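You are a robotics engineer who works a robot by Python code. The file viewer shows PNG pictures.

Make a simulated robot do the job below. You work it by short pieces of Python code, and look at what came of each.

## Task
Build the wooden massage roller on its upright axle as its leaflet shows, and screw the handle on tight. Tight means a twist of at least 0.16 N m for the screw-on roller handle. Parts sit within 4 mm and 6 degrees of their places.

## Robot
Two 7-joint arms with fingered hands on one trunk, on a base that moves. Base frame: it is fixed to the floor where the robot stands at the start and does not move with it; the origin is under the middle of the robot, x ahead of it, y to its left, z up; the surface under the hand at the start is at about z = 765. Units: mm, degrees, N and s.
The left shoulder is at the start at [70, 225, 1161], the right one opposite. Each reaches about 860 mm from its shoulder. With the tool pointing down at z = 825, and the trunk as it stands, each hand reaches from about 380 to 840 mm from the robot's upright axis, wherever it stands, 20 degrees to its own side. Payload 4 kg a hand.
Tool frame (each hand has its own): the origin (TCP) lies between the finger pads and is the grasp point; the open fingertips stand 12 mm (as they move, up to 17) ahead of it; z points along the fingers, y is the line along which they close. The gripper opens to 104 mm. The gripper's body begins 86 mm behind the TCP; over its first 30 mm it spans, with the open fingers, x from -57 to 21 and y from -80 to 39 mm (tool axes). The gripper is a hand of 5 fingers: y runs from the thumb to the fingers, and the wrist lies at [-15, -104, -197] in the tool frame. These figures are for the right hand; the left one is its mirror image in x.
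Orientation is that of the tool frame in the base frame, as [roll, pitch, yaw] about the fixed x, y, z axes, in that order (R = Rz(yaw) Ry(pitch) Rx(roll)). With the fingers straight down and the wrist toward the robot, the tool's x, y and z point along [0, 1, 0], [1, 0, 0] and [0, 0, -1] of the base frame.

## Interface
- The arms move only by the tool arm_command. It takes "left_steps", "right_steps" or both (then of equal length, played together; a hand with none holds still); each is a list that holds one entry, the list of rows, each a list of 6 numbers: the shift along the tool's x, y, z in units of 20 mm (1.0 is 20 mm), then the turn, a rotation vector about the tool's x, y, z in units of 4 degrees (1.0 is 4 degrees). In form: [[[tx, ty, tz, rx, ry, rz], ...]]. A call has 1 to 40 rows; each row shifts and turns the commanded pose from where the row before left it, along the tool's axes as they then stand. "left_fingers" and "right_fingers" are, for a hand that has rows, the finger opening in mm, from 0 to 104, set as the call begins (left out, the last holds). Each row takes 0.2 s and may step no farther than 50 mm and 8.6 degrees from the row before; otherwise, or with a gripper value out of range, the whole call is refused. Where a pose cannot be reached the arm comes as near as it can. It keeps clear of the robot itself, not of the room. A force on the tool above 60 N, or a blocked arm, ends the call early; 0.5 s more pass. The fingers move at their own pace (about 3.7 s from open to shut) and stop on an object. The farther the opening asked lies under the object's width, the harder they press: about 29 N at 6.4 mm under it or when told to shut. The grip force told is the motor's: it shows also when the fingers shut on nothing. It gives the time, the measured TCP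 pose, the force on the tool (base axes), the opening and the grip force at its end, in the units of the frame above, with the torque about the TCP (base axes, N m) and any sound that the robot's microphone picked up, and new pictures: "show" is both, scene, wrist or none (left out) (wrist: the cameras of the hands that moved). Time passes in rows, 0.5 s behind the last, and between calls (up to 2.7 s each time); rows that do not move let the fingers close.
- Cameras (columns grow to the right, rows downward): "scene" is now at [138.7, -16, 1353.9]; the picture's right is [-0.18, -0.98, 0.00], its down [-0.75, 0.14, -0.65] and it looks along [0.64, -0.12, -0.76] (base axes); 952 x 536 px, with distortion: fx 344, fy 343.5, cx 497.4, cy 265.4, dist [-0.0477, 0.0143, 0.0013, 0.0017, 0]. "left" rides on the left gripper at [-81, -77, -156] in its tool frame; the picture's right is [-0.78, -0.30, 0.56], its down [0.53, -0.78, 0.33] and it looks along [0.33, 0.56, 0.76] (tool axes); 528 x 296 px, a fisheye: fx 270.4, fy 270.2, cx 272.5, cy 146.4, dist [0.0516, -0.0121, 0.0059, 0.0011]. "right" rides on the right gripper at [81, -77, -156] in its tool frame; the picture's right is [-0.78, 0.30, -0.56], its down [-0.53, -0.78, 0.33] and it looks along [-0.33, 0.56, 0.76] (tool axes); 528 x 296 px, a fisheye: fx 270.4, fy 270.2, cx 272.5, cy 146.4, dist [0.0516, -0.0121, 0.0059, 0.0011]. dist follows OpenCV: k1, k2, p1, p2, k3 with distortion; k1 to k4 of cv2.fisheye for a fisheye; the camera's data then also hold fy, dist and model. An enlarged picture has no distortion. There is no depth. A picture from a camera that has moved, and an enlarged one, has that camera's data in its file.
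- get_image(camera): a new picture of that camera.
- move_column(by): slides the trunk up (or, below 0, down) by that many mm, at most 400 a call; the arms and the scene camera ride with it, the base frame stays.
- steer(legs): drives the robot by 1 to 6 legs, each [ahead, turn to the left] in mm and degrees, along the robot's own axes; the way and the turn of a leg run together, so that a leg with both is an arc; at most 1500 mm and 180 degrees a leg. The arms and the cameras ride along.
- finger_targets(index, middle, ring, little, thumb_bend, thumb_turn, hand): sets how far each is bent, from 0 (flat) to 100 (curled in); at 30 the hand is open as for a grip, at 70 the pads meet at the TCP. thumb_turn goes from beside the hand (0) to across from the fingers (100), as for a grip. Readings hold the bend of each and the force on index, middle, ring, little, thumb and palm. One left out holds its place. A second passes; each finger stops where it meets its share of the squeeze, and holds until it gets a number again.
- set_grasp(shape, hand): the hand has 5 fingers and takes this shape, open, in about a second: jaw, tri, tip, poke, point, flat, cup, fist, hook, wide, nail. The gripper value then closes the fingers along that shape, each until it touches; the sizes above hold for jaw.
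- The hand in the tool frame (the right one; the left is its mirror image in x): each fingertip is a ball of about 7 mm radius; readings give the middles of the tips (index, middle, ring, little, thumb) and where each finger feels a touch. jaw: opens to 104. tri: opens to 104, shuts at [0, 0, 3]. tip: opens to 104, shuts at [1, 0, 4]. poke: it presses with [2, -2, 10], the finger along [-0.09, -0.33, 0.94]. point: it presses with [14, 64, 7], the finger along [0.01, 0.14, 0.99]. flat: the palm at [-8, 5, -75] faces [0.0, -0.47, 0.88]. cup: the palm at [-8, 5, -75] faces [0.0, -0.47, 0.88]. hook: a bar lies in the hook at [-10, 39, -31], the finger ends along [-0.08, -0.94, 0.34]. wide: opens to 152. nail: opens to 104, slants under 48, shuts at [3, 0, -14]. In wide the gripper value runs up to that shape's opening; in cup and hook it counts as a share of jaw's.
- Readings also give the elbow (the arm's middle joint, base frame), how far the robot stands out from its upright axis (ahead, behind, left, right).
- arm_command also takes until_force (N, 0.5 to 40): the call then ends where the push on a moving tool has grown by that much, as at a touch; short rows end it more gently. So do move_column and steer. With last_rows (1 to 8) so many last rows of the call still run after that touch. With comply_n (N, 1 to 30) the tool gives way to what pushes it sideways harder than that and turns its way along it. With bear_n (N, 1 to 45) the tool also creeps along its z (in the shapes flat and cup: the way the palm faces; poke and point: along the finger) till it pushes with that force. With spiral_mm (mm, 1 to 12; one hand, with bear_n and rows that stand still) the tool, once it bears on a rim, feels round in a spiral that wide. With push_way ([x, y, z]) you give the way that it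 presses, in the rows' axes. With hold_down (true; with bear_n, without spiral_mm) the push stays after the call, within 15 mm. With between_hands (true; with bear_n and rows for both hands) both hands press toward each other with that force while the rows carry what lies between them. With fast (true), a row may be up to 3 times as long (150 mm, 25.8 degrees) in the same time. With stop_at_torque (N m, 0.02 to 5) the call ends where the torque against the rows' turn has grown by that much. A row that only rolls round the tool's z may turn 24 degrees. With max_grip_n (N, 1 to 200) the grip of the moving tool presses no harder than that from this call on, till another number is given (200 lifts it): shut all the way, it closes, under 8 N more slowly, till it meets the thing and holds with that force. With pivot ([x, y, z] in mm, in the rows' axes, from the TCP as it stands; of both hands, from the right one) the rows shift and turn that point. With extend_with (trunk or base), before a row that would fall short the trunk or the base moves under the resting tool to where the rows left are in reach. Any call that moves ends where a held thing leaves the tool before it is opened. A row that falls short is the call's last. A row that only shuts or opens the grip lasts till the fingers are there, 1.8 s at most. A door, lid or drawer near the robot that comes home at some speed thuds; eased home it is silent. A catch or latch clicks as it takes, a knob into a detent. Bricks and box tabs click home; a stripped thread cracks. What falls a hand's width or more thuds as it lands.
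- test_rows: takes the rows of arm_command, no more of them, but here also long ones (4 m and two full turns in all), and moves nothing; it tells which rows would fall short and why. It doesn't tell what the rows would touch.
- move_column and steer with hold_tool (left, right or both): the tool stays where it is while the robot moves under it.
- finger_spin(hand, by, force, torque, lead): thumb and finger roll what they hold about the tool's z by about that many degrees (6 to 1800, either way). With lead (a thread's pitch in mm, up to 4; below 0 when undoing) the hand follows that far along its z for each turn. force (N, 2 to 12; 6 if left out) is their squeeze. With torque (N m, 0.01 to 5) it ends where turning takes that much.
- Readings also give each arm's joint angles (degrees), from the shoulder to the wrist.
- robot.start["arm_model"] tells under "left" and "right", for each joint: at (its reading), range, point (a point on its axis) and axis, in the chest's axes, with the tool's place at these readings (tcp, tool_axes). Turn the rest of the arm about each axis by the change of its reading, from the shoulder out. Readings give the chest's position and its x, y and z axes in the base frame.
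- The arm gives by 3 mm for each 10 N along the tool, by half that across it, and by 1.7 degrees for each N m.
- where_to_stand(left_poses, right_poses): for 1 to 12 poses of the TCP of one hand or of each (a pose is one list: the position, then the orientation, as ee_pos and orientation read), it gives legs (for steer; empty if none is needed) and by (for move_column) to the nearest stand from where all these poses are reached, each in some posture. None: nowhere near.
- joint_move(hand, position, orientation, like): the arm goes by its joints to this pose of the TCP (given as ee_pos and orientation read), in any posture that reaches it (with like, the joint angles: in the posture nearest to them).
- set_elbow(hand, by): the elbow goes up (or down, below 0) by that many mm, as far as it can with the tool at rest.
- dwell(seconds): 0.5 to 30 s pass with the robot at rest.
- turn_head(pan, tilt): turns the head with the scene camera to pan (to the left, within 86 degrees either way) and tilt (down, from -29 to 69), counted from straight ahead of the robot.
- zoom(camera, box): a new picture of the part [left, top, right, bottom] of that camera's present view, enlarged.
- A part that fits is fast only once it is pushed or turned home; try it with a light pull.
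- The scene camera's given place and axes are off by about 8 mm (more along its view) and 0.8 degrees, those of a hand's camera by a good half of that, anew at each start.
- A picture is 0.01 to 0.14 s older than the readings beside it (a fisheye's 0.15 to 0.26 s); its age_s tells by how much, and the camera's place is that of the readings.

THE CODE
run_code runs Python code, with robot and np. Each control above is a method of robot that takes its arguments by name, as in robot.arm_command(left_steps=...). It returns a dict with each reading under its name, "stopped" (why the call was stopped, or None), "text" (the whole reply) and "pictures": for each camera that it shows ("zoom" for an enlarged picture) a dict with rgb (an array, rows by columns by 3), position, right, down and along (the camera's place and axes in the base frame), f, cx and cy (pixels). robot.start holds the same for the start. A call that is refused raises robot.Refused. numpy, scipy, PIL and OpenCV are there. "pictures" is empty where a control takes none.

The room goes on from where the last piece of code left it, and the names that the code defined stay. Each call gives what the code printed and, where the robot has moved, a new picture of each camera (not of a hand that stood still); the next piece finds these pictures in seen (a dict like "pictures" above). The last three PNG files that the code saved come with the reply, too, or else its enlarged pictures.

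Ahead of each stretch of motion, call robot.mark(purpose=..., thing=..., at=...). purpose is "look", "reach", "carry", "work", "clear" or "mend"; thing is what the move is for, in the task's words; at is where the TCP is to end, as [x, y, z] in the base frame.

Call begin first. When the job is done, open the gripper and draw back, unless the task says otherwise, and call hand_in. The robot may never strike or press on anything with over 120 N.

Request:
begin()

```text
The code runs in /workdir/runs/start0.
time_s: 0.0
left_ee_pos: [562.9, 171.6, 1058.9]
left_orientation: [-179.9, 0.0, 90.0]
left_wrist_force: [0.0, 0.4, 0.3]
left_ft_torque: [0.0, -0.01, -0.01]
left_width: 103.9
left_grasp_force: 0.0
left_shape: jaw
left_bend: [30.0, 30.0, 30.0, 30.0, 30.0, 97.0]
left_finger forces: [0.0, 0.0, 0.0, 0.0, 0.0, 0.1]
left_fingertips: [[-5.7, 57.2, 3.0], [10.7, 59.2, 4.0], [28.1, 59.9, 0.2], [43.0, 57.4, -19.6], [-0.5, -58.9, 2.0]]
left_joint angles: [59.7, 24.5, -29.0, 109.5, 35.2, -115.1, 37.7]
left_elbow: [341.9, 352.1, 1022.0]
right_ee_pos: [516.5, -326.4, 1084.5]
right_orientation: [180.0, 0.0, 90.1]
right_wrist_force: [0.3, 0.2, 0.3]
right_ft_torque: [0.0, 0.01, 0.03]
right_width: 103.7
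right_grasp_force: 0.1
right_shape: jaw
right_bend: [30.0, 30.0, 30.0, 30.0, 30.0, 97.0]
right_finger forces: [0.1, 0.1, 0.0, 0.0, 0.0, 0.0]
right_fingertips: [[5.9, 58.5, 2.7], [-11.1, 59.6, 4.1], [-28.6, 58.7, 0.4], [-42.2, 56.4, -19.6], [-0.8, -59.0, 1.2]]
right_joint angles: [-14.4, 130.3, 14.7, 114.4, 99.1, -41.9, 44.1]
right_elbow: [143.6, -474.3, 1366.6]
trunk travel left (down, up): [-656.0, 284.0]
robot x, y, heading: [3.7, -0.5, -0.1]
stands out: [640.0, 270.0, 427.0, 554.0]
chest position: [0.6, 0.7, 1161.2]
chest axes: [[1.0, 0.0, -0.0002], [0.0, 1.0, 0.0001], [0.0002, -0.0001, 1.0]]
head pan, tilt: [-10.2, 49.5]
at 0 s; pictures: scene, right, left
```

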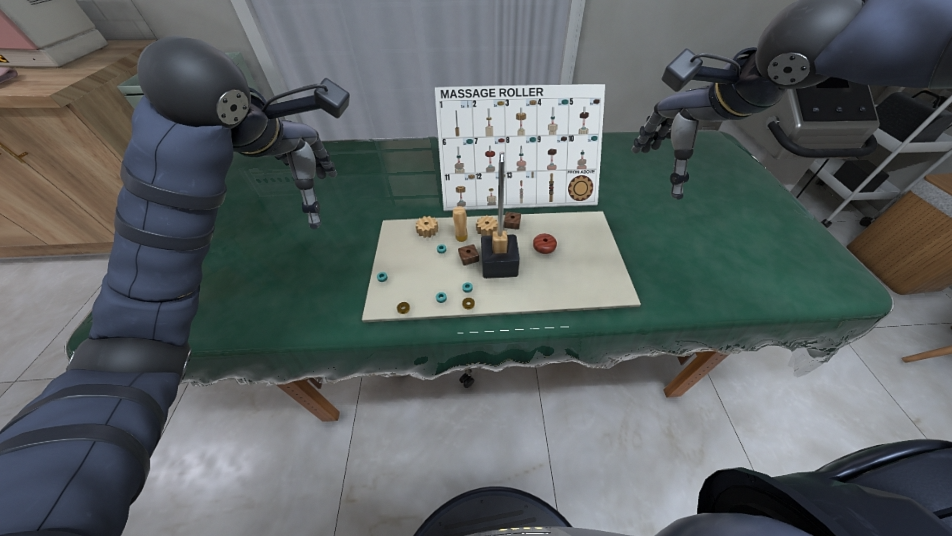

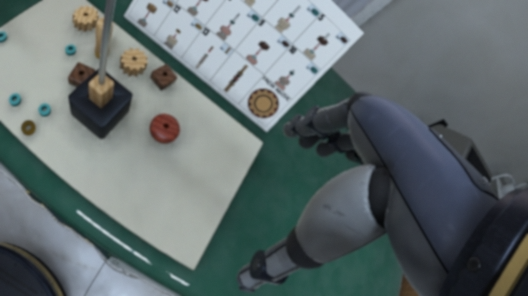

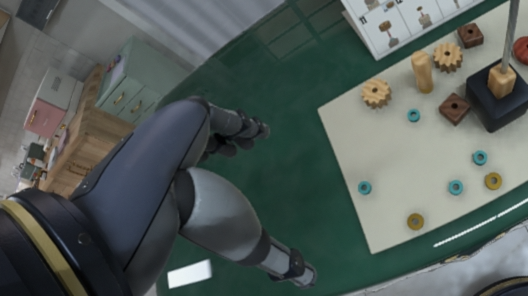

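```python
from PIL import Image
import cv2
def Z(cam,box,name=None,scale=1):
    r=robot.zoom(camera=cam,box=box)
    p=r['pictures']['zoom']
    if name:
        im=Image.fromarray(p['rgb'])
        if scale!=1: im=im.resize((int(im.width*scale),int(im.height*scale)),Image.LANCZOS)
        im.save(name)
    return p
p=Z('scene',[425,75,615,215],'leaf.png')
print({k:v for k,v in p.items() if k!='rgb'},p['rgb'].shape)
p2=Z('scene',[355,140,650,330],'parts.png')
print(robot.start.keys())
print(robot.start['arm_model'])
```

```text
{'position': array([ 138.7,  -16. , 1353.9]), 'right': array([-0.1775, -0.9841,  0.    ]), 'down': array([-0.7482,  0.135 , -0.6496]), 'along': array([ 0.6393, -0.1153, -0.7603]), 'f': 1282.9, 'cx': 390.8, 'cy': 725.2, 'age_s': 0.038} (537, 952, 3)
dict_keys(['stopped', 'text', 'time_s', 'left_ee_pos', 'left_orientation', 'left_wrist_force', 'left_ft_torque', 'left_width', 'left_grasp_force', 'left_shape', 'left_bend', 'left_finger forces', 'left_fingertips', 'left_joint angles', 'left_elbow', 'right_ee_pos', 'right_orientation', 'right_wrist_force', 'right_ft_torque', 'right_width', 'right_grasp_force', 'right_shape', 'right_bend', 'right_finger forces', 'right_fingertips', 'right_joint angles', 'right_elbow', 'trunk travel left (down, up)', 'robot x, y, heading', 'stands out', 'chest position', 'chest axes', 'head pan, tilt', 'pictures', 'arm_model'])
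{'left': {'at': [59.75, 24.51, -28.96, 109.46, 35.21, -115.12, 37.72], 'range': [[-66.0, 170.0], [-23.0, 147.0], [-147.0, 147.0], [2.0, 144.0], [-164.0, 164.0], [-115.0, 115.0], [-172.0, 172.0]], 'point': [[69.8, 155.1, 0.1], [69.8, 225.1, 0.1], [147.6, 266.1, -45.3], [341.5, 353.2, -138.1], [391.9, 303.1, -66.0], [458.7, 186.5, 96.3], [491.8, 186.5, 52.4]], 'axis': [[0.0, -1.0, 0.0001], [0.5036, 0.0001, 0.8639], [-0.786, -0.4149, 0.4583], [0.0697, -0.7961, -0.6011], [-0.3173, 0.5536, -0.77], [-0.4884, -0.7914, -0.3677], [-0.6013, -0.0002, 0.799]], 'slides': [False, False, False, False, False, False, False], 'tcp': [563.1, 171.5, -101.0], 'tool_axes': [[-0.0005, 1.0, -0.0002], [1.0, 0.0005, -0.0006], [-0.0006, -0.0002, -1.0]]}, 'right': {'at': [-14.37, 130.25, 14.73, 114.44, 99.09, -41.88, 44.09], 'range': [[-66.0, 170.0], [-23.0, 147.0], [-147.0, 147.0], [2.0, 144.0], [-164.0, 164.0], [-115.0, 115.0], [-172.0, 172.0]], 'point': [[69.8, -154.9, 0.1], [69.8, -224.9, 0.1], [85.7, -300.5, 62.1], [142.4, -473.5, 205.6], [235.8, -439.9, 186.2], [410.9, -341.8, 121.7], [444.0, -341.8, 77.7]], 'axis': [[0.0, -1.0, 0.0001], [-0.9688, 0.0, 0.248], [0.1603, -0.7632, 0.626], [-0.0632, 0.625, 0.7781], [0.8305, 0.4653, -0.3063], [0.5564, -0.7177, 0.4187], [0.6016, 0.0005, -0.7988]], 'slides': [False, False, False, False, False, False, False], 'tcp': [515.3, -326.7, -75.6], 'tool_axes': [[-0.0009, 1.0, -0.0001], [1.0, 0.0009, -0.0002], [-0.0002, -0.0001, -1.0]]}}
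at 0 s; pictures: leaf.png, parts.png
```

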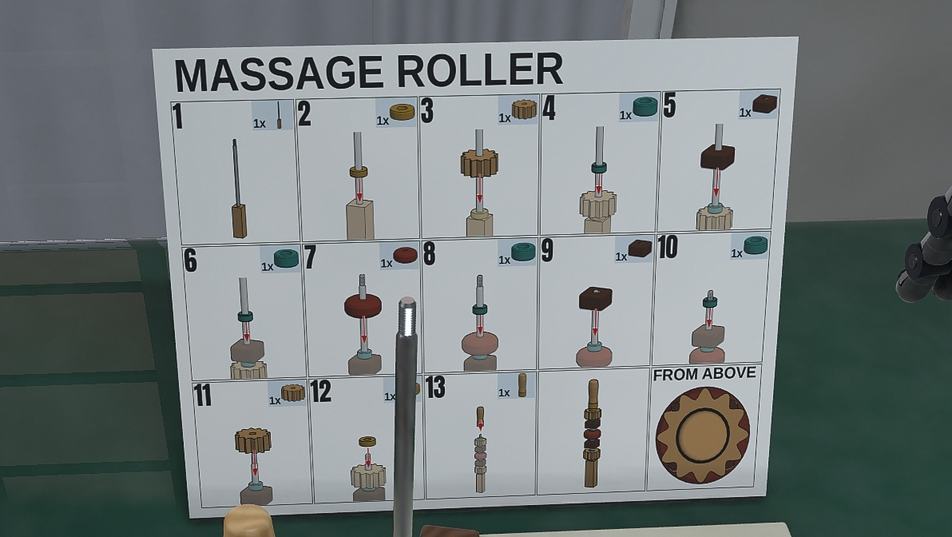

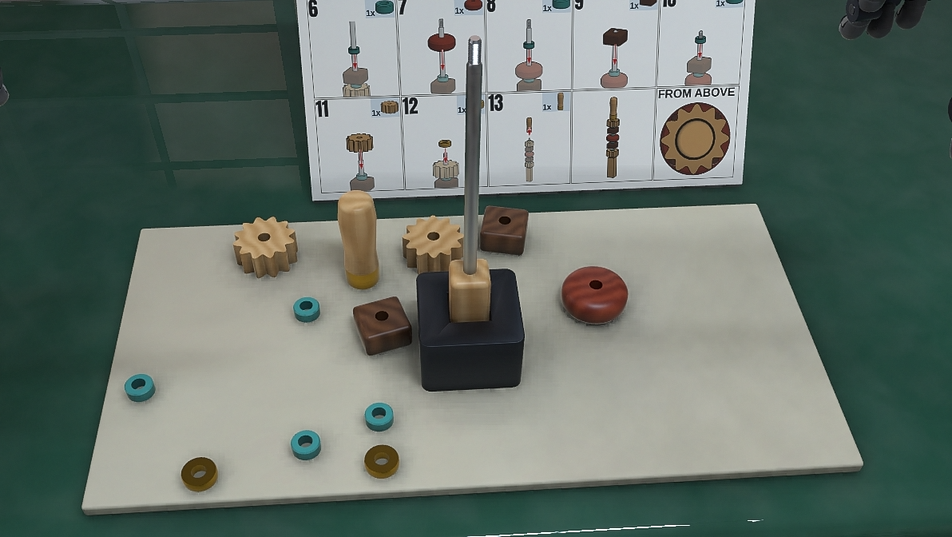

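```python
a=Z('scene',[438,95,525,140],'l1.png')
a=Z('scene',[520,92,607,175],'l2.png')
a=Z('scene',[530,165,607,208],'l3.png')
```

```text
at 0 s; pictures: l1.png, l2.png, l3.png
```

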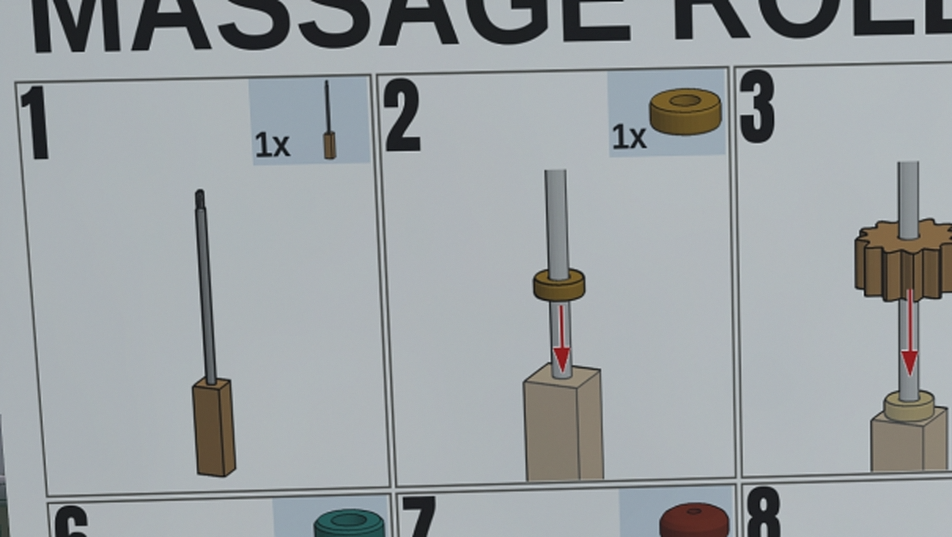

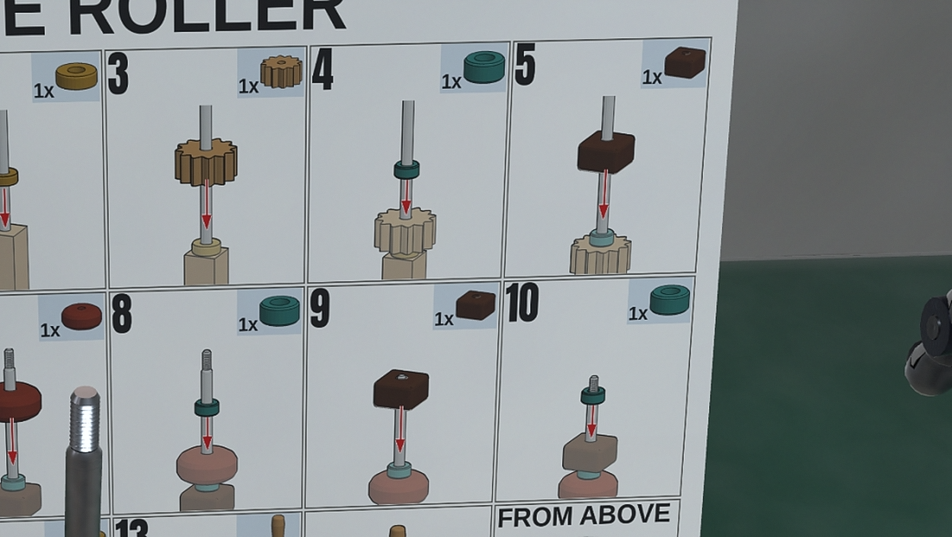

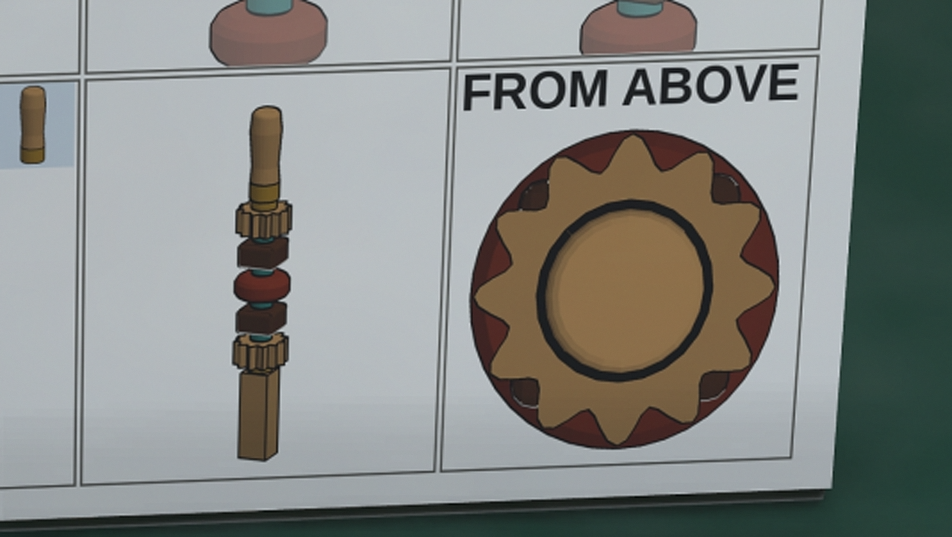

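```python
a=Z('scene',[438,132,525,177],'l1.png')
a=Z('scene',[438,168,535,212],'l2.png')
a=Z('scene',[530,95,607,137],'l3.png')
```

```text
at 0 s; pictures: l1.png, l2.png, l3.png
```

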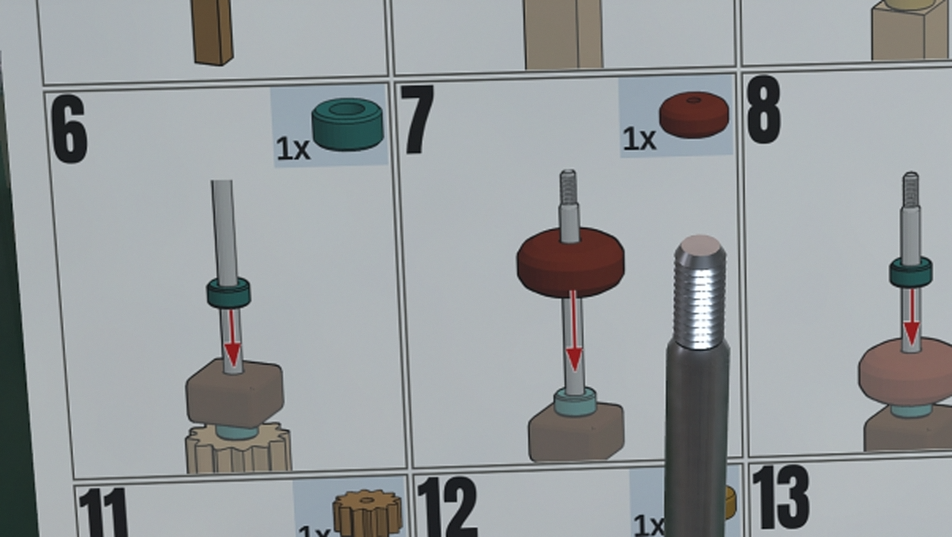

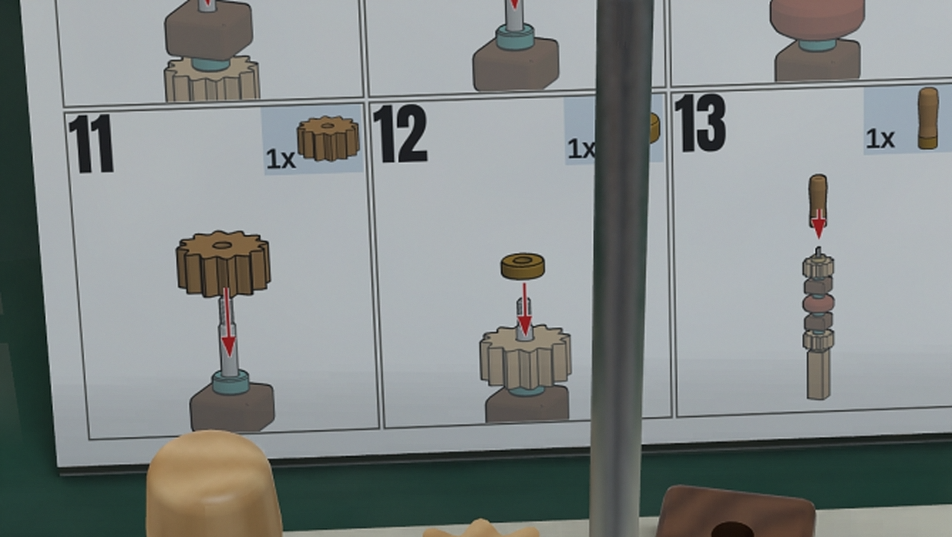

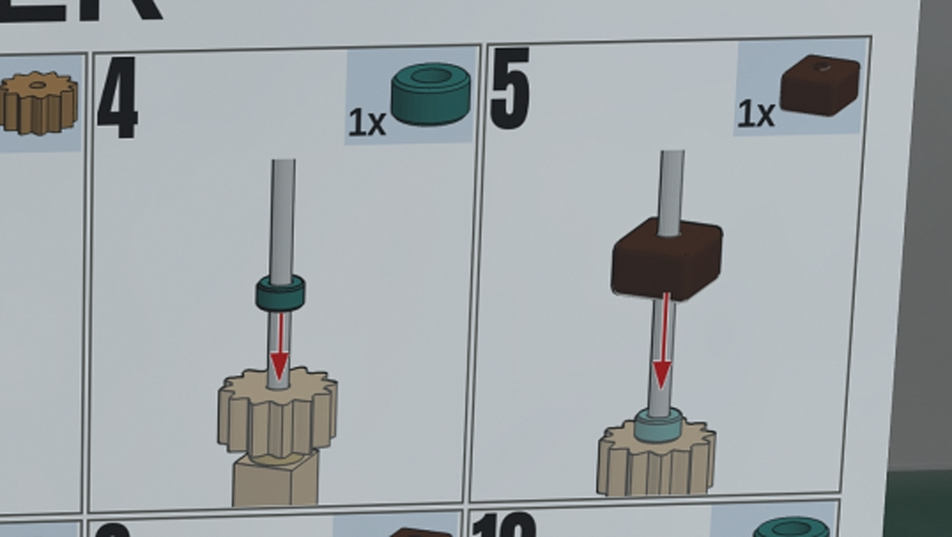

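```python
S1=Z('scene',[365,255,485,320],'l1.png')
S2=Z('scene',[405,200,525,270],'l2.png')
S3=Z('scene',[465,205,575,285],'l3.png')
for p in (S1,S2,S3): print({k:v for k,v in p.items() if k!='rgb'},p['rgb'].shape)
```

```text
{'position': array([ 138.7,  -16. , 1353.9]), 'right': array([-0.1775, -0.9841,  0.    ]), 'down': array([-0.7482,  0.135 , -0.6496]), 'along': array([ 0.6393, -0.1153, -0.7603]), 'f': 2700.9, 'cx': 1049.4, 'cy': 93.4, 'age_s': 0.038} (537, 952, 3)
{'position': array([ 138.7,  -16. , 1353.9]), 'right': array([-0.1775, -0.9841,  0.    ]), 'down': array([-0.7482,  0.135 , -0.6496]), 'along': array([ 0.6393, -0.1153, -0.7603]), 'f': 2615.1, 'cx': 724.6, 'cy': 501.4, 'age_s': 0.038} (537, 952, 3)
{'position': array([ 138.7,  -16. , 1353.9]), 'right': array([-0.1775, -0.9841,  0.    ]), 'down': array([-0.7482,  0.135 , -0.6496]), 'along': array([ 0.6393, -0.1153, -0.7603]), 'f': 2298.9, 'cx': 324.5, 'cy': 405.6, 'age_s': 0.038} (537, 952, 3)
at 0 s; pictures: l1.png, l2.png, l3.png
```

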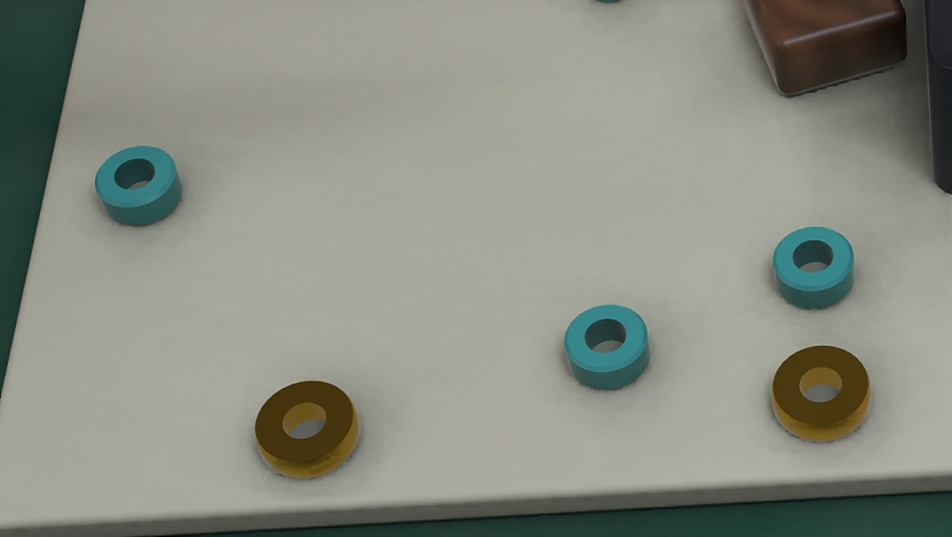

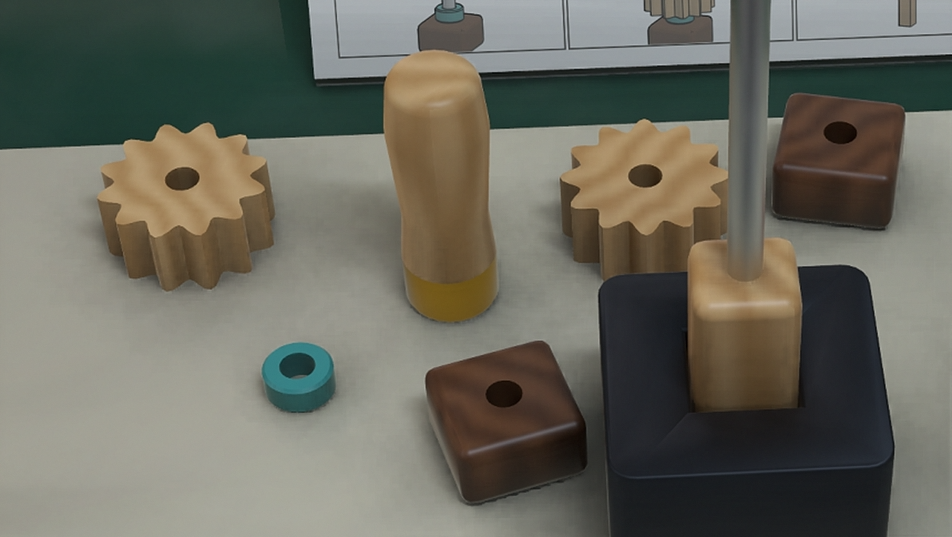

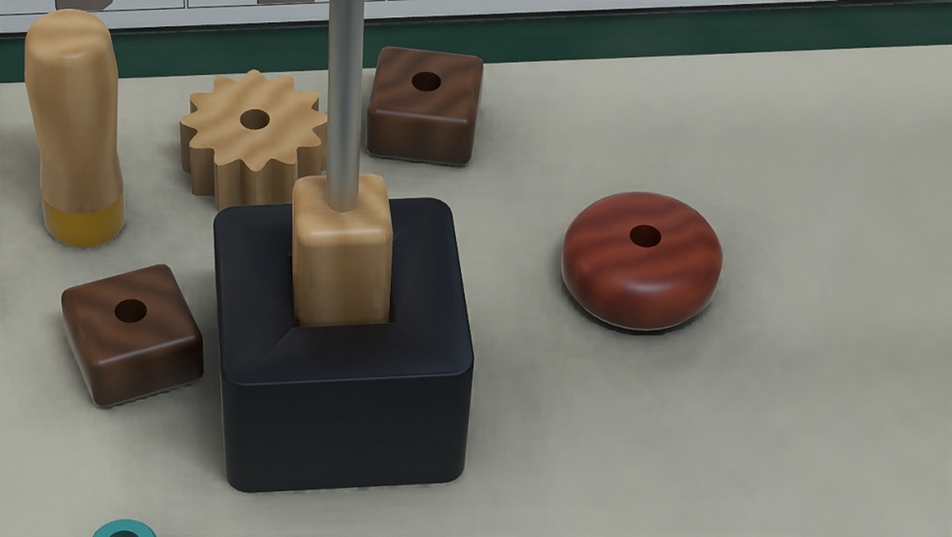

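```python
L1=Z('left',[340,10,528,140],'l1.png')
L2=Z('left',[340,120,528,260],'l2.png')
R1=Z('right',[0,0,210,160],'l3.png')
for p in (L1,L2,R1): print({k:v for k,v in p.items() if k!='rgb'},p['rgb'].shape)
for c in ('scene','left','right'): print({k:v for k,v in robot.start['pictures'][c].items() if k!='rgb'})
```

```text
{'position': array([ 484.9,   90.3, 1214.7]), 'right': array([-0.2969, -0.7767, -0.5556]), 'down': array([-0.7772,  0.5345, -0.3318]), 'along': array([ 0.5547,  0.3332, -0.7624]), 'f': 444.9, 'cx': -113.3, 'cy': 440.4, 'age_s': 0.211} (528, 528, 3)
{'position': array([ 484.9,   90.3, 1214.7]), 'right': array([-0.2969, -0.7767, -0.5556]), 'down': array([-0.7772,  0.5345, -0.3318]), 'along': array([ 0.5547,  0.3332, -0.7624]), 'f': 465.0, 'cx': -118.6, 'cy': 151.1, 'age_s': 0.211} (528, 528, 3)
{'position': array([ 437.8, -244.5, 1240.6]), 'right': array([ 0.2964, -0.7766,  0.5559]), 'down': array([-0.7777, -0.5341, -0.3315]), 'along': array([ 0.5544, -0.3342, -0.7622]), 'f': 369.4, 'cx': 614.5, 'cy': 415.6, 'age_s': 0.166} (528, 528, 3)
{'position': array([ 138.7,  -16. , 1353.9]), 'right': array([-0.1775, -0.9841,  0.    ]), 'down': array([-0.7482,  0.135 , -0.6496]), 'along': array([ 0.6393, -0.1153, -0.7603]), 'f': 344.0, 'cx': 497.4, 'cy': 265.4, 'fy': 343.5, 'dist': array([-0.0477,  0.0143,  0.0013,  0.0017,  0.    ]), 'model': 'radial', 'age_s': 0.038}
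{'position': array([ 484.9,   90.3, 1214.7]), 'right': array([-0.2969, -0.7767, -0.5556]), 'down': array([-0.7772,  0.5345, -0.3318]), 'along': array([ 0.5547,  0.3332, -0.7624]), 'f': 270.4, 'cx': 272.5, 'cy': 146.4, 'fy': 270.2, 'dist': array([ 0.0516, -0.0121,  0.0059,  0.0011]), 'model': 'fisheye', 'age_s': 0.211}
{'position': array([ 437.8, -244.5, 1240.6]), 'right': array([ 0.2964, -0.7766,  0.5559]), 'down': array([-0.7777, -0.5341, -0.3315]), 'along': array([ 0.5544, -0.3342, -0.7622]), 'f': 270.4, 'cx': 272.5, 'cy': 146.4, 'fy': 270.2, 'dist': array([ 0.0516, -0.0121,  0.0059,  0.0011]), 'model': 'fisheye', 'age_s': 0.166}
at 0 s; pictures: l1.png, l2.png, l3.png
```

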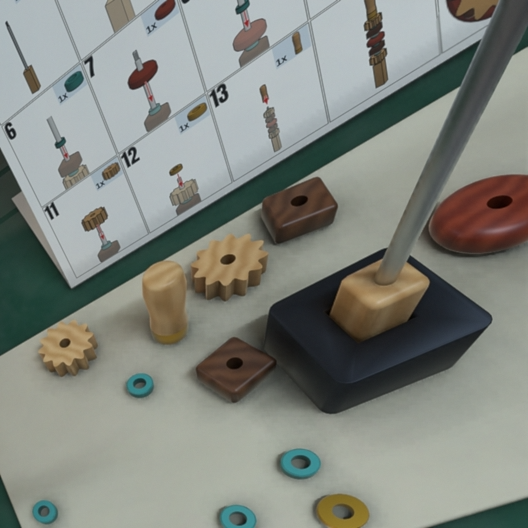

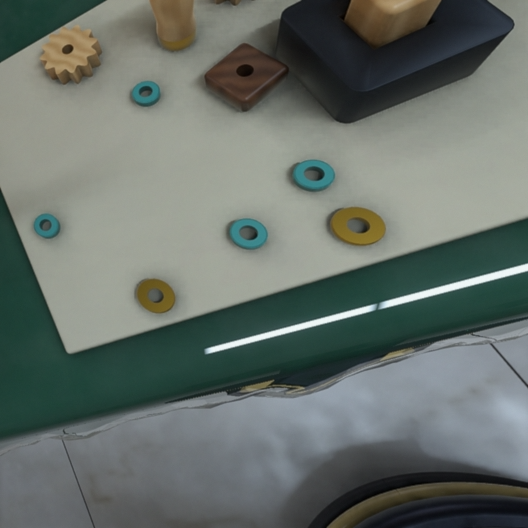

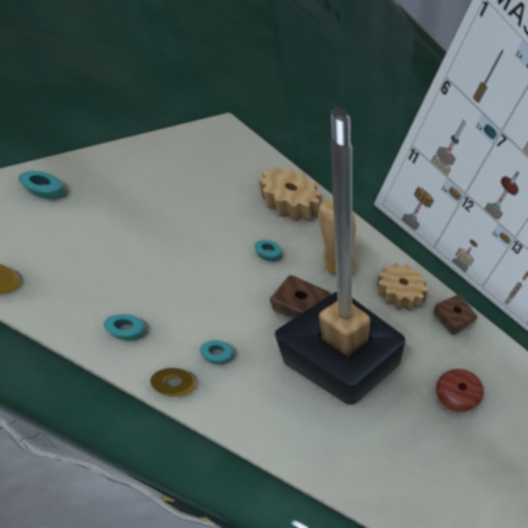

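```python
from scipy.spatial.transform import Rotation as Rot
from scipy.optimize import least_squares
np.set_printoptions(precision=2,suppress=True,linewidth=150)
def ray(p,u,v):
    d=p['right']*(u-p['cx'])/p['f']+p['down']*(v-p['cy'])/p['f']+p['along']
    return np.array(p['position'],float),d/np.linalg.norm(d)
def proj(p,X):
    d=np.array(X,float)-p['position']
    z=d@p['along']
    return np.stack([p['cx']+p['f']*(d@p['right'])/z,p['cy']+p['f']*(d@p['down'])/z],-1)
def tri(rays):
    A=np.zeros((3,3));b=np.zeros(3)
    for o,d in rays:
        M=np.eye(3)-np.outer(d,d);A+=M;b+=M@o
    X=np.linalg.solve(A,b)
    return X,[round(float(np.linalg.norm(np.cross(X-o,d))),1) for o,d in rays]
def onz(p,u,v,z):
    o,d=ray(p,u,v);return o+d*(z-o[2])/d[2]
S4=Z('scene',[438,132,525,177])
obs={
'sA':[(S1,134,173.5),(L2,45.5,225),(R1,40,180)],
'sB':[(S1,605,335),(L2,248,233),(R1,124,324)],
'sC':[(S1,812.5,255.5),(L2,313.5,173.5),(R1,217,350)],
'sD':[(S2,297,365.5),(L1,140,383.5),(R1,267.5,248)],
'wA':[(S1,304,420.5),(L2,156,295.5)],
'wB':[(S1,820.5,384.5),(L2,358.5,225.5),(R1,173,380.5)],
'gA':[(S2,182,178.5),(L1,65,342.5),(R1,290.5,186.5)],
'gB':[(S2,644.5,175.5),(L1,227.5,259),(R1,402.5,282.5)],
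'bA':[(S2,503.5,393),(L1,234.5,363),(R1,301,295)],
'bB':[(S2,840,132),(L1,299,200.5),(R1,456.5,310.5)],
'red':[(S3,645,235.5),(L1,499.5,202.5),(R1,462.5,386.5)],
'rodbase':[(S2,745,268),(L1,387,277),(R1,345,314)],
'rodtip':[(S4,700,245),(R1,339.5,113)],
'htop':[(S2,433,76),(L1,163,273)],
}
for k,o in obs.items():
    X,e=tri([ray(*a) for a in o]); print(k,X,e)
```

```text
sA [626.46 147.22 787.39] [4.0, 5.3, 2.3]
sB [551.07  24.59 786.31] [3.9, 4.5, 3.0]
sC [568.69 -32.11 784.35] [3.9, 3.8, 3.1]
sD [690.81  14.46 782.78] [2.7, 3.8, 1.7]
wA [533.97 101.44 797.83] [3.1, 3.1]
wB [527.65 -29.37 783.74] [4.4, 4.1, 3.6]
gA [767.01  44.44 795.8 ] [2.0, 3.4, 1.4]
gB [ 745.46 -101.81  793.5 ] [2.3, 2.4, 1.8]
bA [656.51 -45.63 796.3 ] [2.6, 3.3, 2.1]
bB [ 756.37 -168.39  792.82] [3.3, 2.9, 2.8]
red [ 664.   -227.78  793.73] [5.6, 4.0, 4.6]
rodbase [ 626.84 -111.72  867.03] [2.1, 2.8, 2.7]
rodtip [ 628.69 -110.06 1057.13] [4.3, 4.3]
htop [722.7  -35.88 863.34] [1.0, 1.0]
at 0 s; pictures: 016_zoom.png
```

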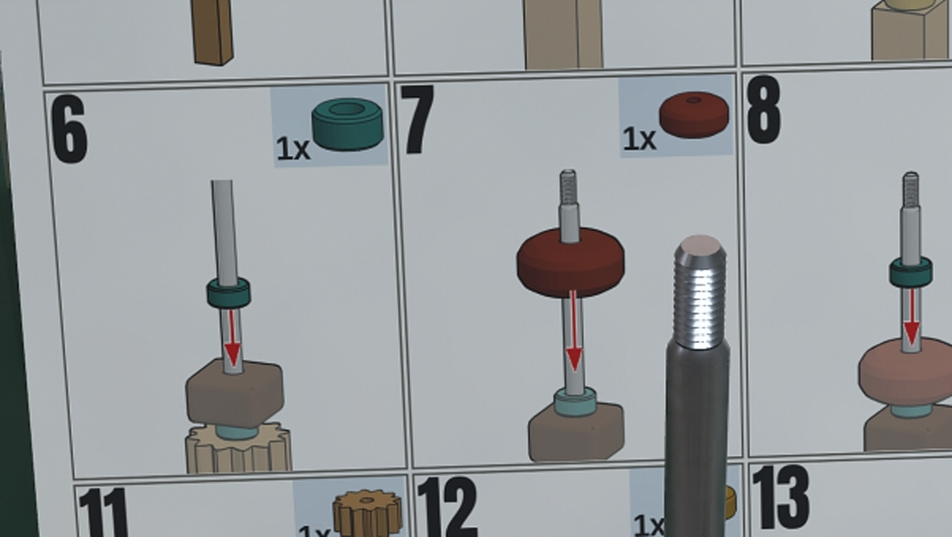

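```python
def Rof(o): return Rot.from_euler('xyz',o,degrees=True).as_matrix()
st=robot.start
def pose(r,h): return np.array(r[h+'_ee_pos'],float),Rof(r[h+'_orientation'])
def tips(r,h):
    P,R=pose(r,h); return P+np.array(r[h+'_fingertips'])@R.T
def draw(p,pts=None,name='o.png',rad=7,scale=1,col=(255,0,0),lines=None):
    im=p['rgb'].copy()
    if scale!=1: im=cv2.resize(im,None,fx=scale,fy=scale,interpolation=cv2.INTER_CUBIC)
    im=np.ascontiguousarray(im)
    if pts is not None:
      for X in pts:
        uv=(proj(p,X)+.5)*scale-.5; z=np.linalg.norm(np.array(X)-p['position'])
        cv2.circle(im,(int(uv[0]*16),int(uv[1]*16)),int(16*scale*rad*p['f']/((np.array(X)-p['position'])@p['along'])),col,1,cv2.LINE_AA,4)
    if lines is not None:
      for L in lines:
        uv=(proj(p,L)+.5)*scale-.5
        cv2.polylines(im,[np.round(uv*16).astype(np.int32)],False,(255,255,0),1,cv2.LINE_AA,4)
    Image.fromarray(im).save(name)
HL=Z('scene',[250,110,370,240]);HR=Z('scene',[615,90,735,210])
draw(HL,tips(st,'left'),'l1.png');draw(HR,tips(st,'right'),'l2.png')
HH=Z('left',[200,90,350,296]);draw(HH,tips(st,'left'),'l3.png',scale=1.6)
```

```text
at 0 s; pictures: l1.png, l2.png, l3.png
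```

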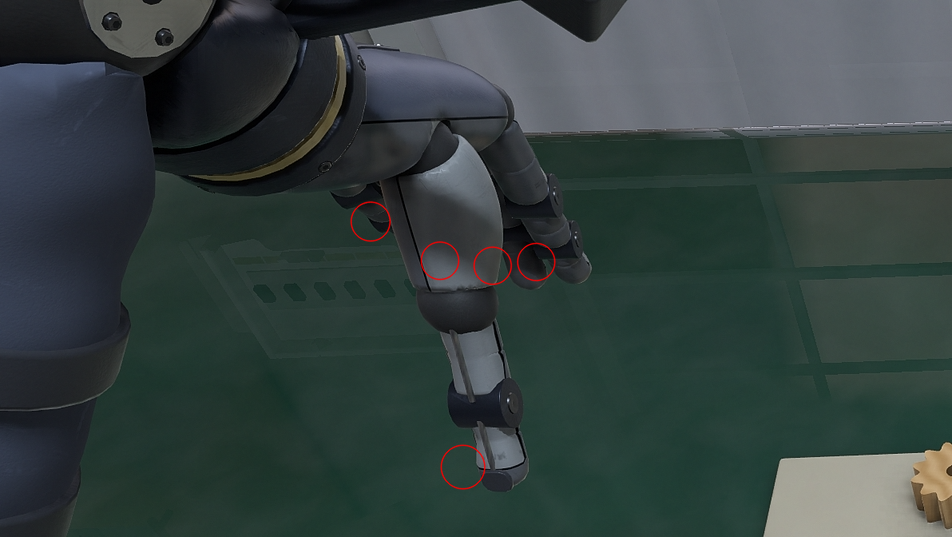

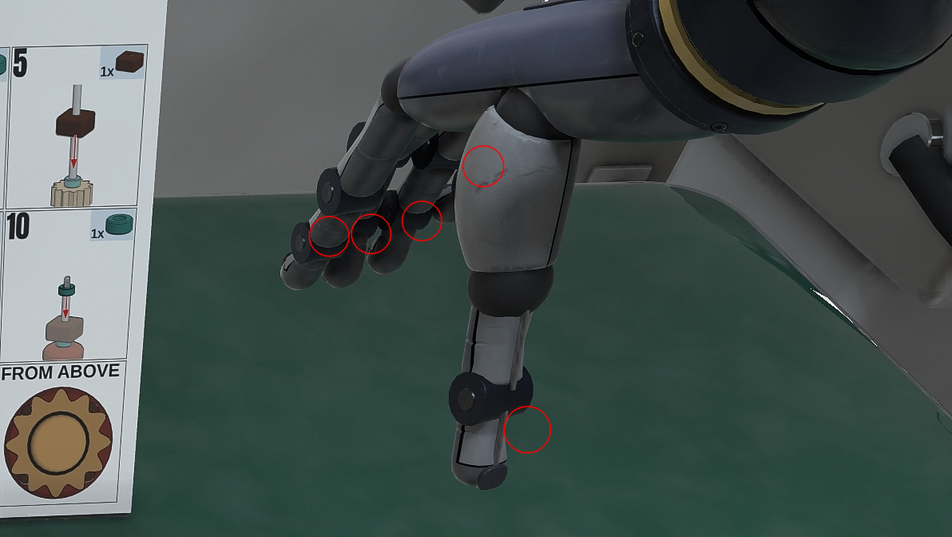

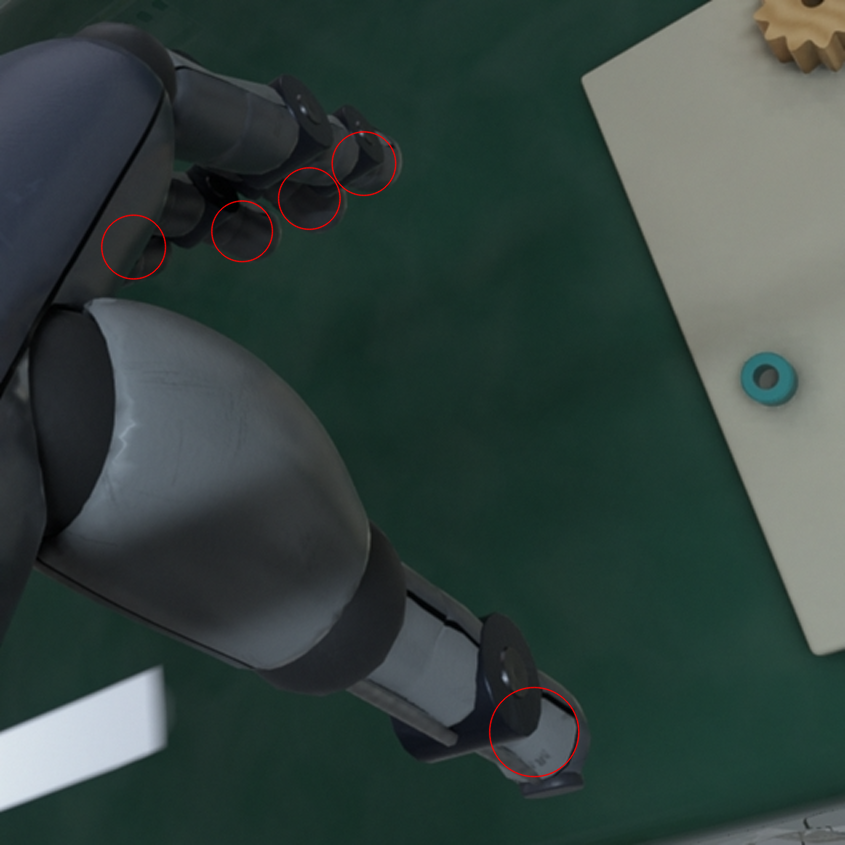

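```python
HR2=Z('right',[200,90,350,296]);draw(HR2,tips(st,'right'),'l3.png',scale=1.6)
R2=Z('right',[120,0,380,296],'l2.png',1.6)
L3=Z('left',[300,0,528,120],'l1.png',1.6)
```

```text
at 0 s; pictures: l3.png, l2.png, l1.png
```

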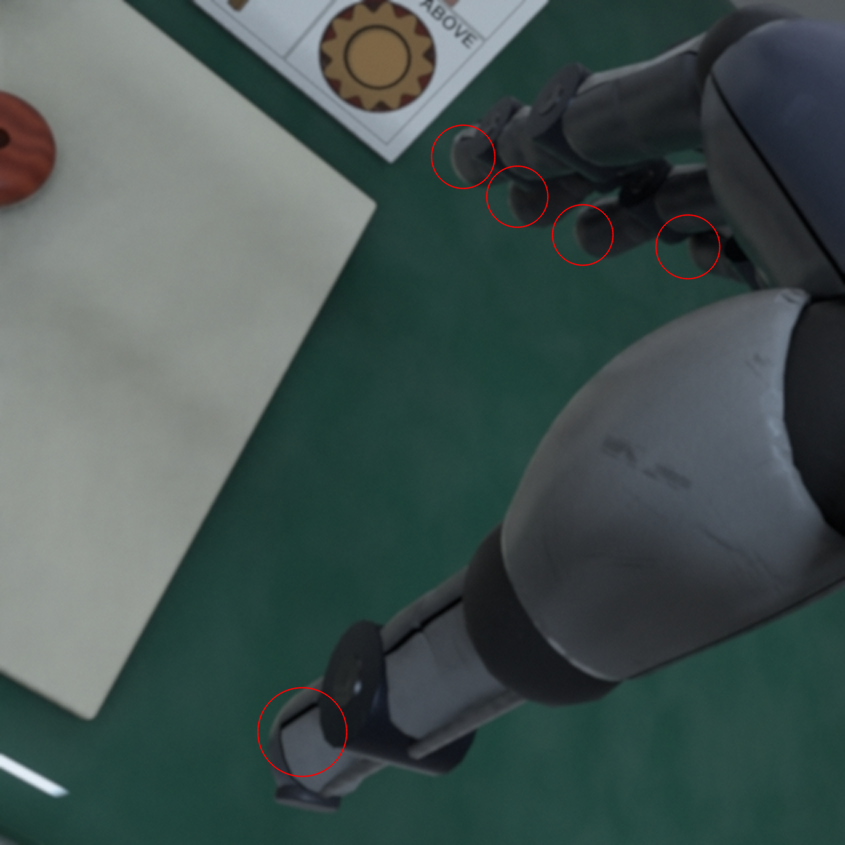

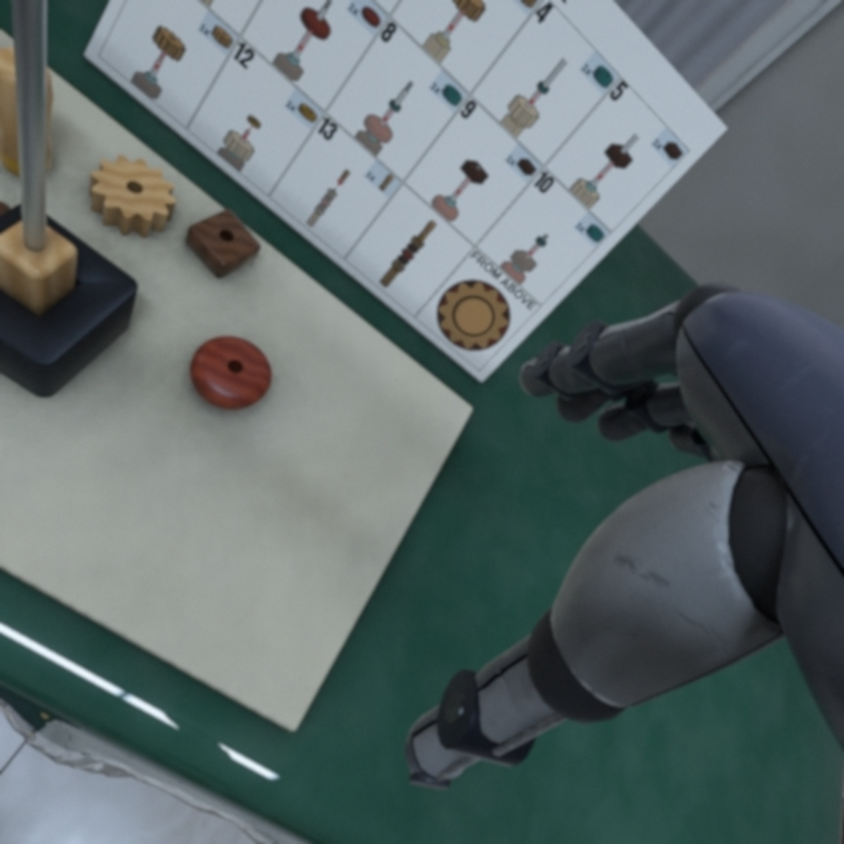

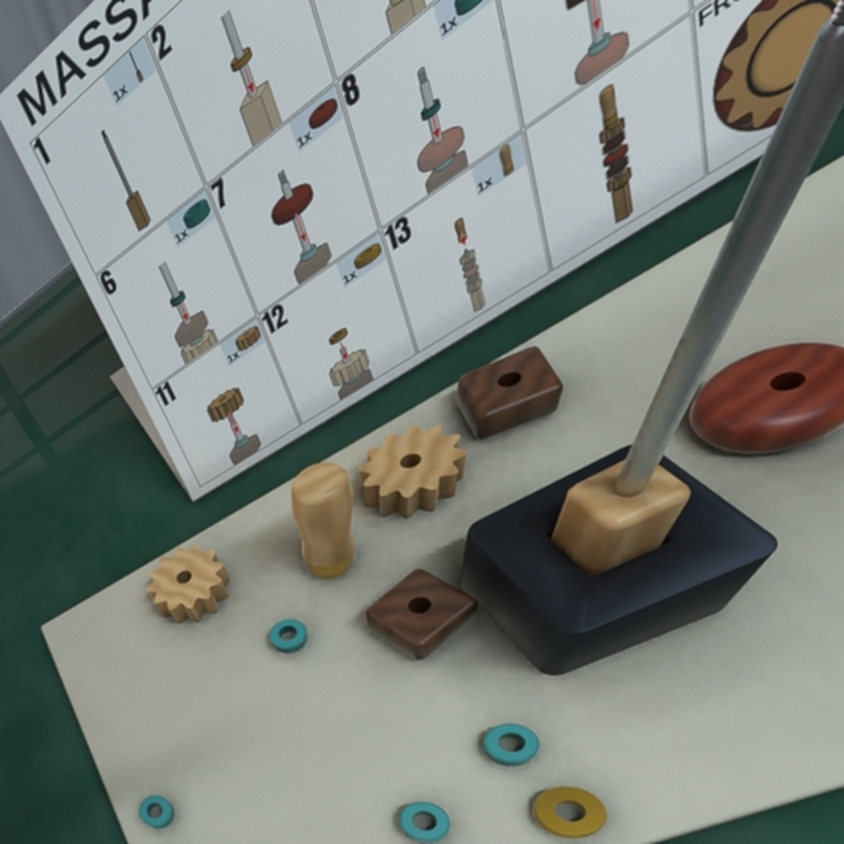

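```python
def corr(p,c):
    B=np.stack([p['right'],p['down'],p['along']],1)
    U,_,Vt=np.linalg.svd(B);B=U@Vt
    q=dict(p);q['position']=np.array(p['position'])+B@c[:3]
    B2=B@Rot.from_rotvec(np.radians(c[3:6])).as_matrix()
    q['right'],q['down'],q['along']=B2.T
    return q
def un(u,v,s=1.6): return ((u+.5)/s-.5,(v+.5)/s-.5)
LF=Z('scene',[425,75,615,215]);PT=Z('scene',[355,140,650,330])
for q in (S1,S2,S3,S4,HL,HR,LF,PT): q['cam']='scene'
for q in (L1,L2,L3,HH): q['cam']='left'
for q in (R1,R2,HR2): q['cam']='right'
obs.update({
'cFL':[(PT,141,229),(HH,*un(581,79)),(R1,230,112.5)],
'cFR':[(PT,757,203.5),(HR2,*un(377,205))],
'cNR':[(PT,863,464),(HR2,*un(92,720))],
'cNL':[(PT,82,510),(L2,68,353.5)],
'lTR':[(LF,798,37),(R2,*un(727,128))],
'lBR':[(LF,767,495),(R2,*un(481,382))],
'lBL':[(LF,189.5,518),(R2,*un(84,54)),(L3,*un(194,500))],
})
tl,tr=tips(st,'left'),tips(st,'right')
known=[(HL,573,266,tl[0]),(HL,527,272,tl[1]),(HL,503,463,tl[4]),
(HR,299,271,tr[0]),(HR,343,267,tr[1]),(HR,388,254,tr[2]),(HR,477,463,tr[4]),
(HH,*un(371,163),tl[0]),(HH,*un(316,199),tl[1]),(HH,*un(250,230),tl[2]),(HH,*un(545,733),tl[4]),
(HR2,*un(481,157),tr[0]),(HR2,*un(539,197),tr[1]),(HR2,*un(605,230),tr[2]),(HR2,*un(315,748),tr[4])]
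names=list(obs)
X0=np.array([tri([ray(*a) for a in obs[k]])[0] for k in names])
cams=['scene','left','right']
def perp(o,d,X,q):
    e=X-o; e=e-d*(e@d); a=np.cross(q['down'],d);a/=np.linalg.norm(a);b=np.cross(d,a)
    return np.array([e@a,e@b])
def res(x):
    C=dict(zip(cams,x[:18].reshape(3,6)));X=dict(zip(names,x[18:].reshape(-1,3)))
    r=[]
    r+=list(C['scene']/np.array([6,6,14,.6,.6,.6]))
    for h in ('left','right'): r+=list(C[h]/np.array([3,3,6,.35,.35,.35]))
    for k in names:
        s=1.5 if k in('rodbase','htop','cNR','cNL') else 0.8 if k[0] in 'cl' else 0.5
        for p,u,v in obs[k]:
            q=corr(p,C[p['cam']]);r+=list(perp(*ray(q,u,v),X[k],q)/s)
    for p,u,v,Xk in known:
        q=corr(p,C[p['cam']]);r+=list(perp(*ray(q,u,v),Xk,q)/1.5)
    for g in (['sA','sB','sC','sD'],['wA','wB'],['gA','gB'],['bA','bB'],['cFL','cFR','cNR','cNL']):
        zs=np.array([X[k][2] for k in g]);r+=list((zs-zs.mean())/0.3)
    r+=list((X['rodtip']-X['rodbase'])[:2]/2)
    return np.array(r)
sol=least_squares(res,np.r_[np.zeros(18),X0.ravel()])
CAL=dict(zip(cams,sol.x[:18].reshape(3,6)));XP=dict(zip(names,sol.x[18:].reshape(-1,3)))
print(CAL,sol.cost,len(sol.fun),np.abs(sol.fun).max())
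cov=np.linalg.inv(sol.jac.T@sol.jac);sd=np.sqrt(np.diag(cov));print(sd[:18])
for i,k in enumerate(names): print(k,XP[k],sd[18+3*i:21+3*i])
Image.new('RGB',(8,8)).save('l1.png')
```

```text
{'scene': array([ -0.01,  -1.4 , -27.53,  -0.26,   0.19,  -0.88]), 'left': array([-1.77, -0.52, -0.8 ,  0.02,  0.06, -0.19]), 'right': array([-1.87,  0.35,  2.08,  0.19, -0.58,  0.07])} 19.420136493983545 174 1.9662703253482707
[2.22 1.81 1.14 0.18 0.18 0.1  1.07 1.1  1.78 0.21 0.21 0.13 0.96 0.93 1.59 0.18 0.17 0.11]
sA [624.73 151.66 785.84] [2.03 1.18 2.72]
sB [548.98  26.55 785.84] [1.69 0.77 2.71]
sC [566.4  -30.91 785.79] [1.74 0.68 2.71]
sD [687.72  16.65 785.88] [2.26 0.79 2.72]
wA [535.77 104.91 783.78] [1.7  0.99 2.71]
wB [525.52 -28.33 783.75] [1.62 0.7  2.7 ]
gA [762.82  47.02 800.17] [2.61 0.94 2.78]
gB [740.55 -99.61 800.12] [2.47 0.79 2.77]
bA [653.48 -44.02 800.13] [2.05 0.68 2.7 ]
bB [ 751.19 -165.88  800.15] [2.52 0.93 2.72]
red [ 660.49 -226.22  799.98] [2.16 1.01 2.81]
rodbase [ 624.34 -110.5   871.45] [2.06 1.01 2.89]
rodtip [ 624.3  -110.08 1063.97] [1.84 0.7  1.54]
htop [722.73 -34.5  865.85] [4.42 1.52 4.83]
cFL [821.14 161.1  773.11] [3.26 1.6  3.23]
cFR [ 767.05 -417.15  773.12] [3.07 2.23 3.24]
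cNR [ 468.37 -387.76  773.13] [1.88 2.14 3.24]
cNL [523.3  189.68 773.11] [2.05 1.76 3.24]
lTR [ 943.85 -425.78 1032.58] [10.85  4.83  4.79]
lBR [ 797.4  -413.57  773.74] [4.78 2.85 5.11]
lBL [841.18   2.49 770.1 ] [3.35 1.08 3.37]
at 0 s; pictures: l1.png
```

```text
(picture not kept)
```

```python
def C(p): return corr(p,CAL[p['cam']])
def ZC(cam,box):
    p=Z(cam,box);p['cam']=cam;return p
def circ(c,r,n=60,R=np.eye(3)):
    t=np.linspace(0,2*np.pi,n);return np.array(c)+np.stack([r*np.cos(t),r*np.sin(t),0*t],1)@R.T
def ortho(p,c,half,res_=0.15,name=None):
    q=C(p);n=int(2*half/res_)
    g=(np.arange(n)-n/2+.5)*res_
    Y,X=np.meshgrid(-g,-g)
    P=np.stack([c[0]+X,c[1]+Y,np.full_like(X,c[2])],-1)
    uv=proj(q,P).astype(np.float32)
    im=cv2.remap(p['rgb'],uv[...,0],uv[...,1],cv2.INTER_CUBIC)
    return im
def ringsoverlay(im,half,rs):
    n=im.shape[0];s=n/2/half
    for r in rs: cv2.circle(im,(int((n/2-.5)*16),int((n/2-.5)*16)),int(r*s*16),(255,0,0),1,cv2.LINE_AA,4)
    return im
ims=[ringsoverlay(ortho(p,XP[k],36,.2),36,rs) for p,k,rs in [(S1,'sB',[5.5,11]),(S1,'wB',[5.5,13]),(S2,'gA',[5.5,27]),(S2,'gB',[5.5,27]),(S2,'bA',[5.5,20]),(S2,'bB',[5.5,20]),(S3,'red',[5.5,28]),(S2,'rodbase',[5,15])]]
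Image.fromarray(np.vstack([np.hstack(ims[:4]),np.hstack(ims[4:])])).save('l1.png')
L=[]
for k,r,h in [('sA',11,10),('sB',11,10),('sC',11,10),('wA',13,8),('wB',13,8)]:
    L+=[circ(XP[k],r),circ(XP[k]-[0,0,h],r)]
draw(C(S1),None,'l2.png',lines=L,scale=1.5)
T=XP['rodtip']
draw(C(S4),None,'l3.png',lines=[circ(T,3),circ(T-[0,0,2],4),circ(T-[0,0,18],4),circ(T-[0,0,21],5)],scale=1.5)
```

```text
at 0 s; pictures: l1.png, l2.png, l3.png
```

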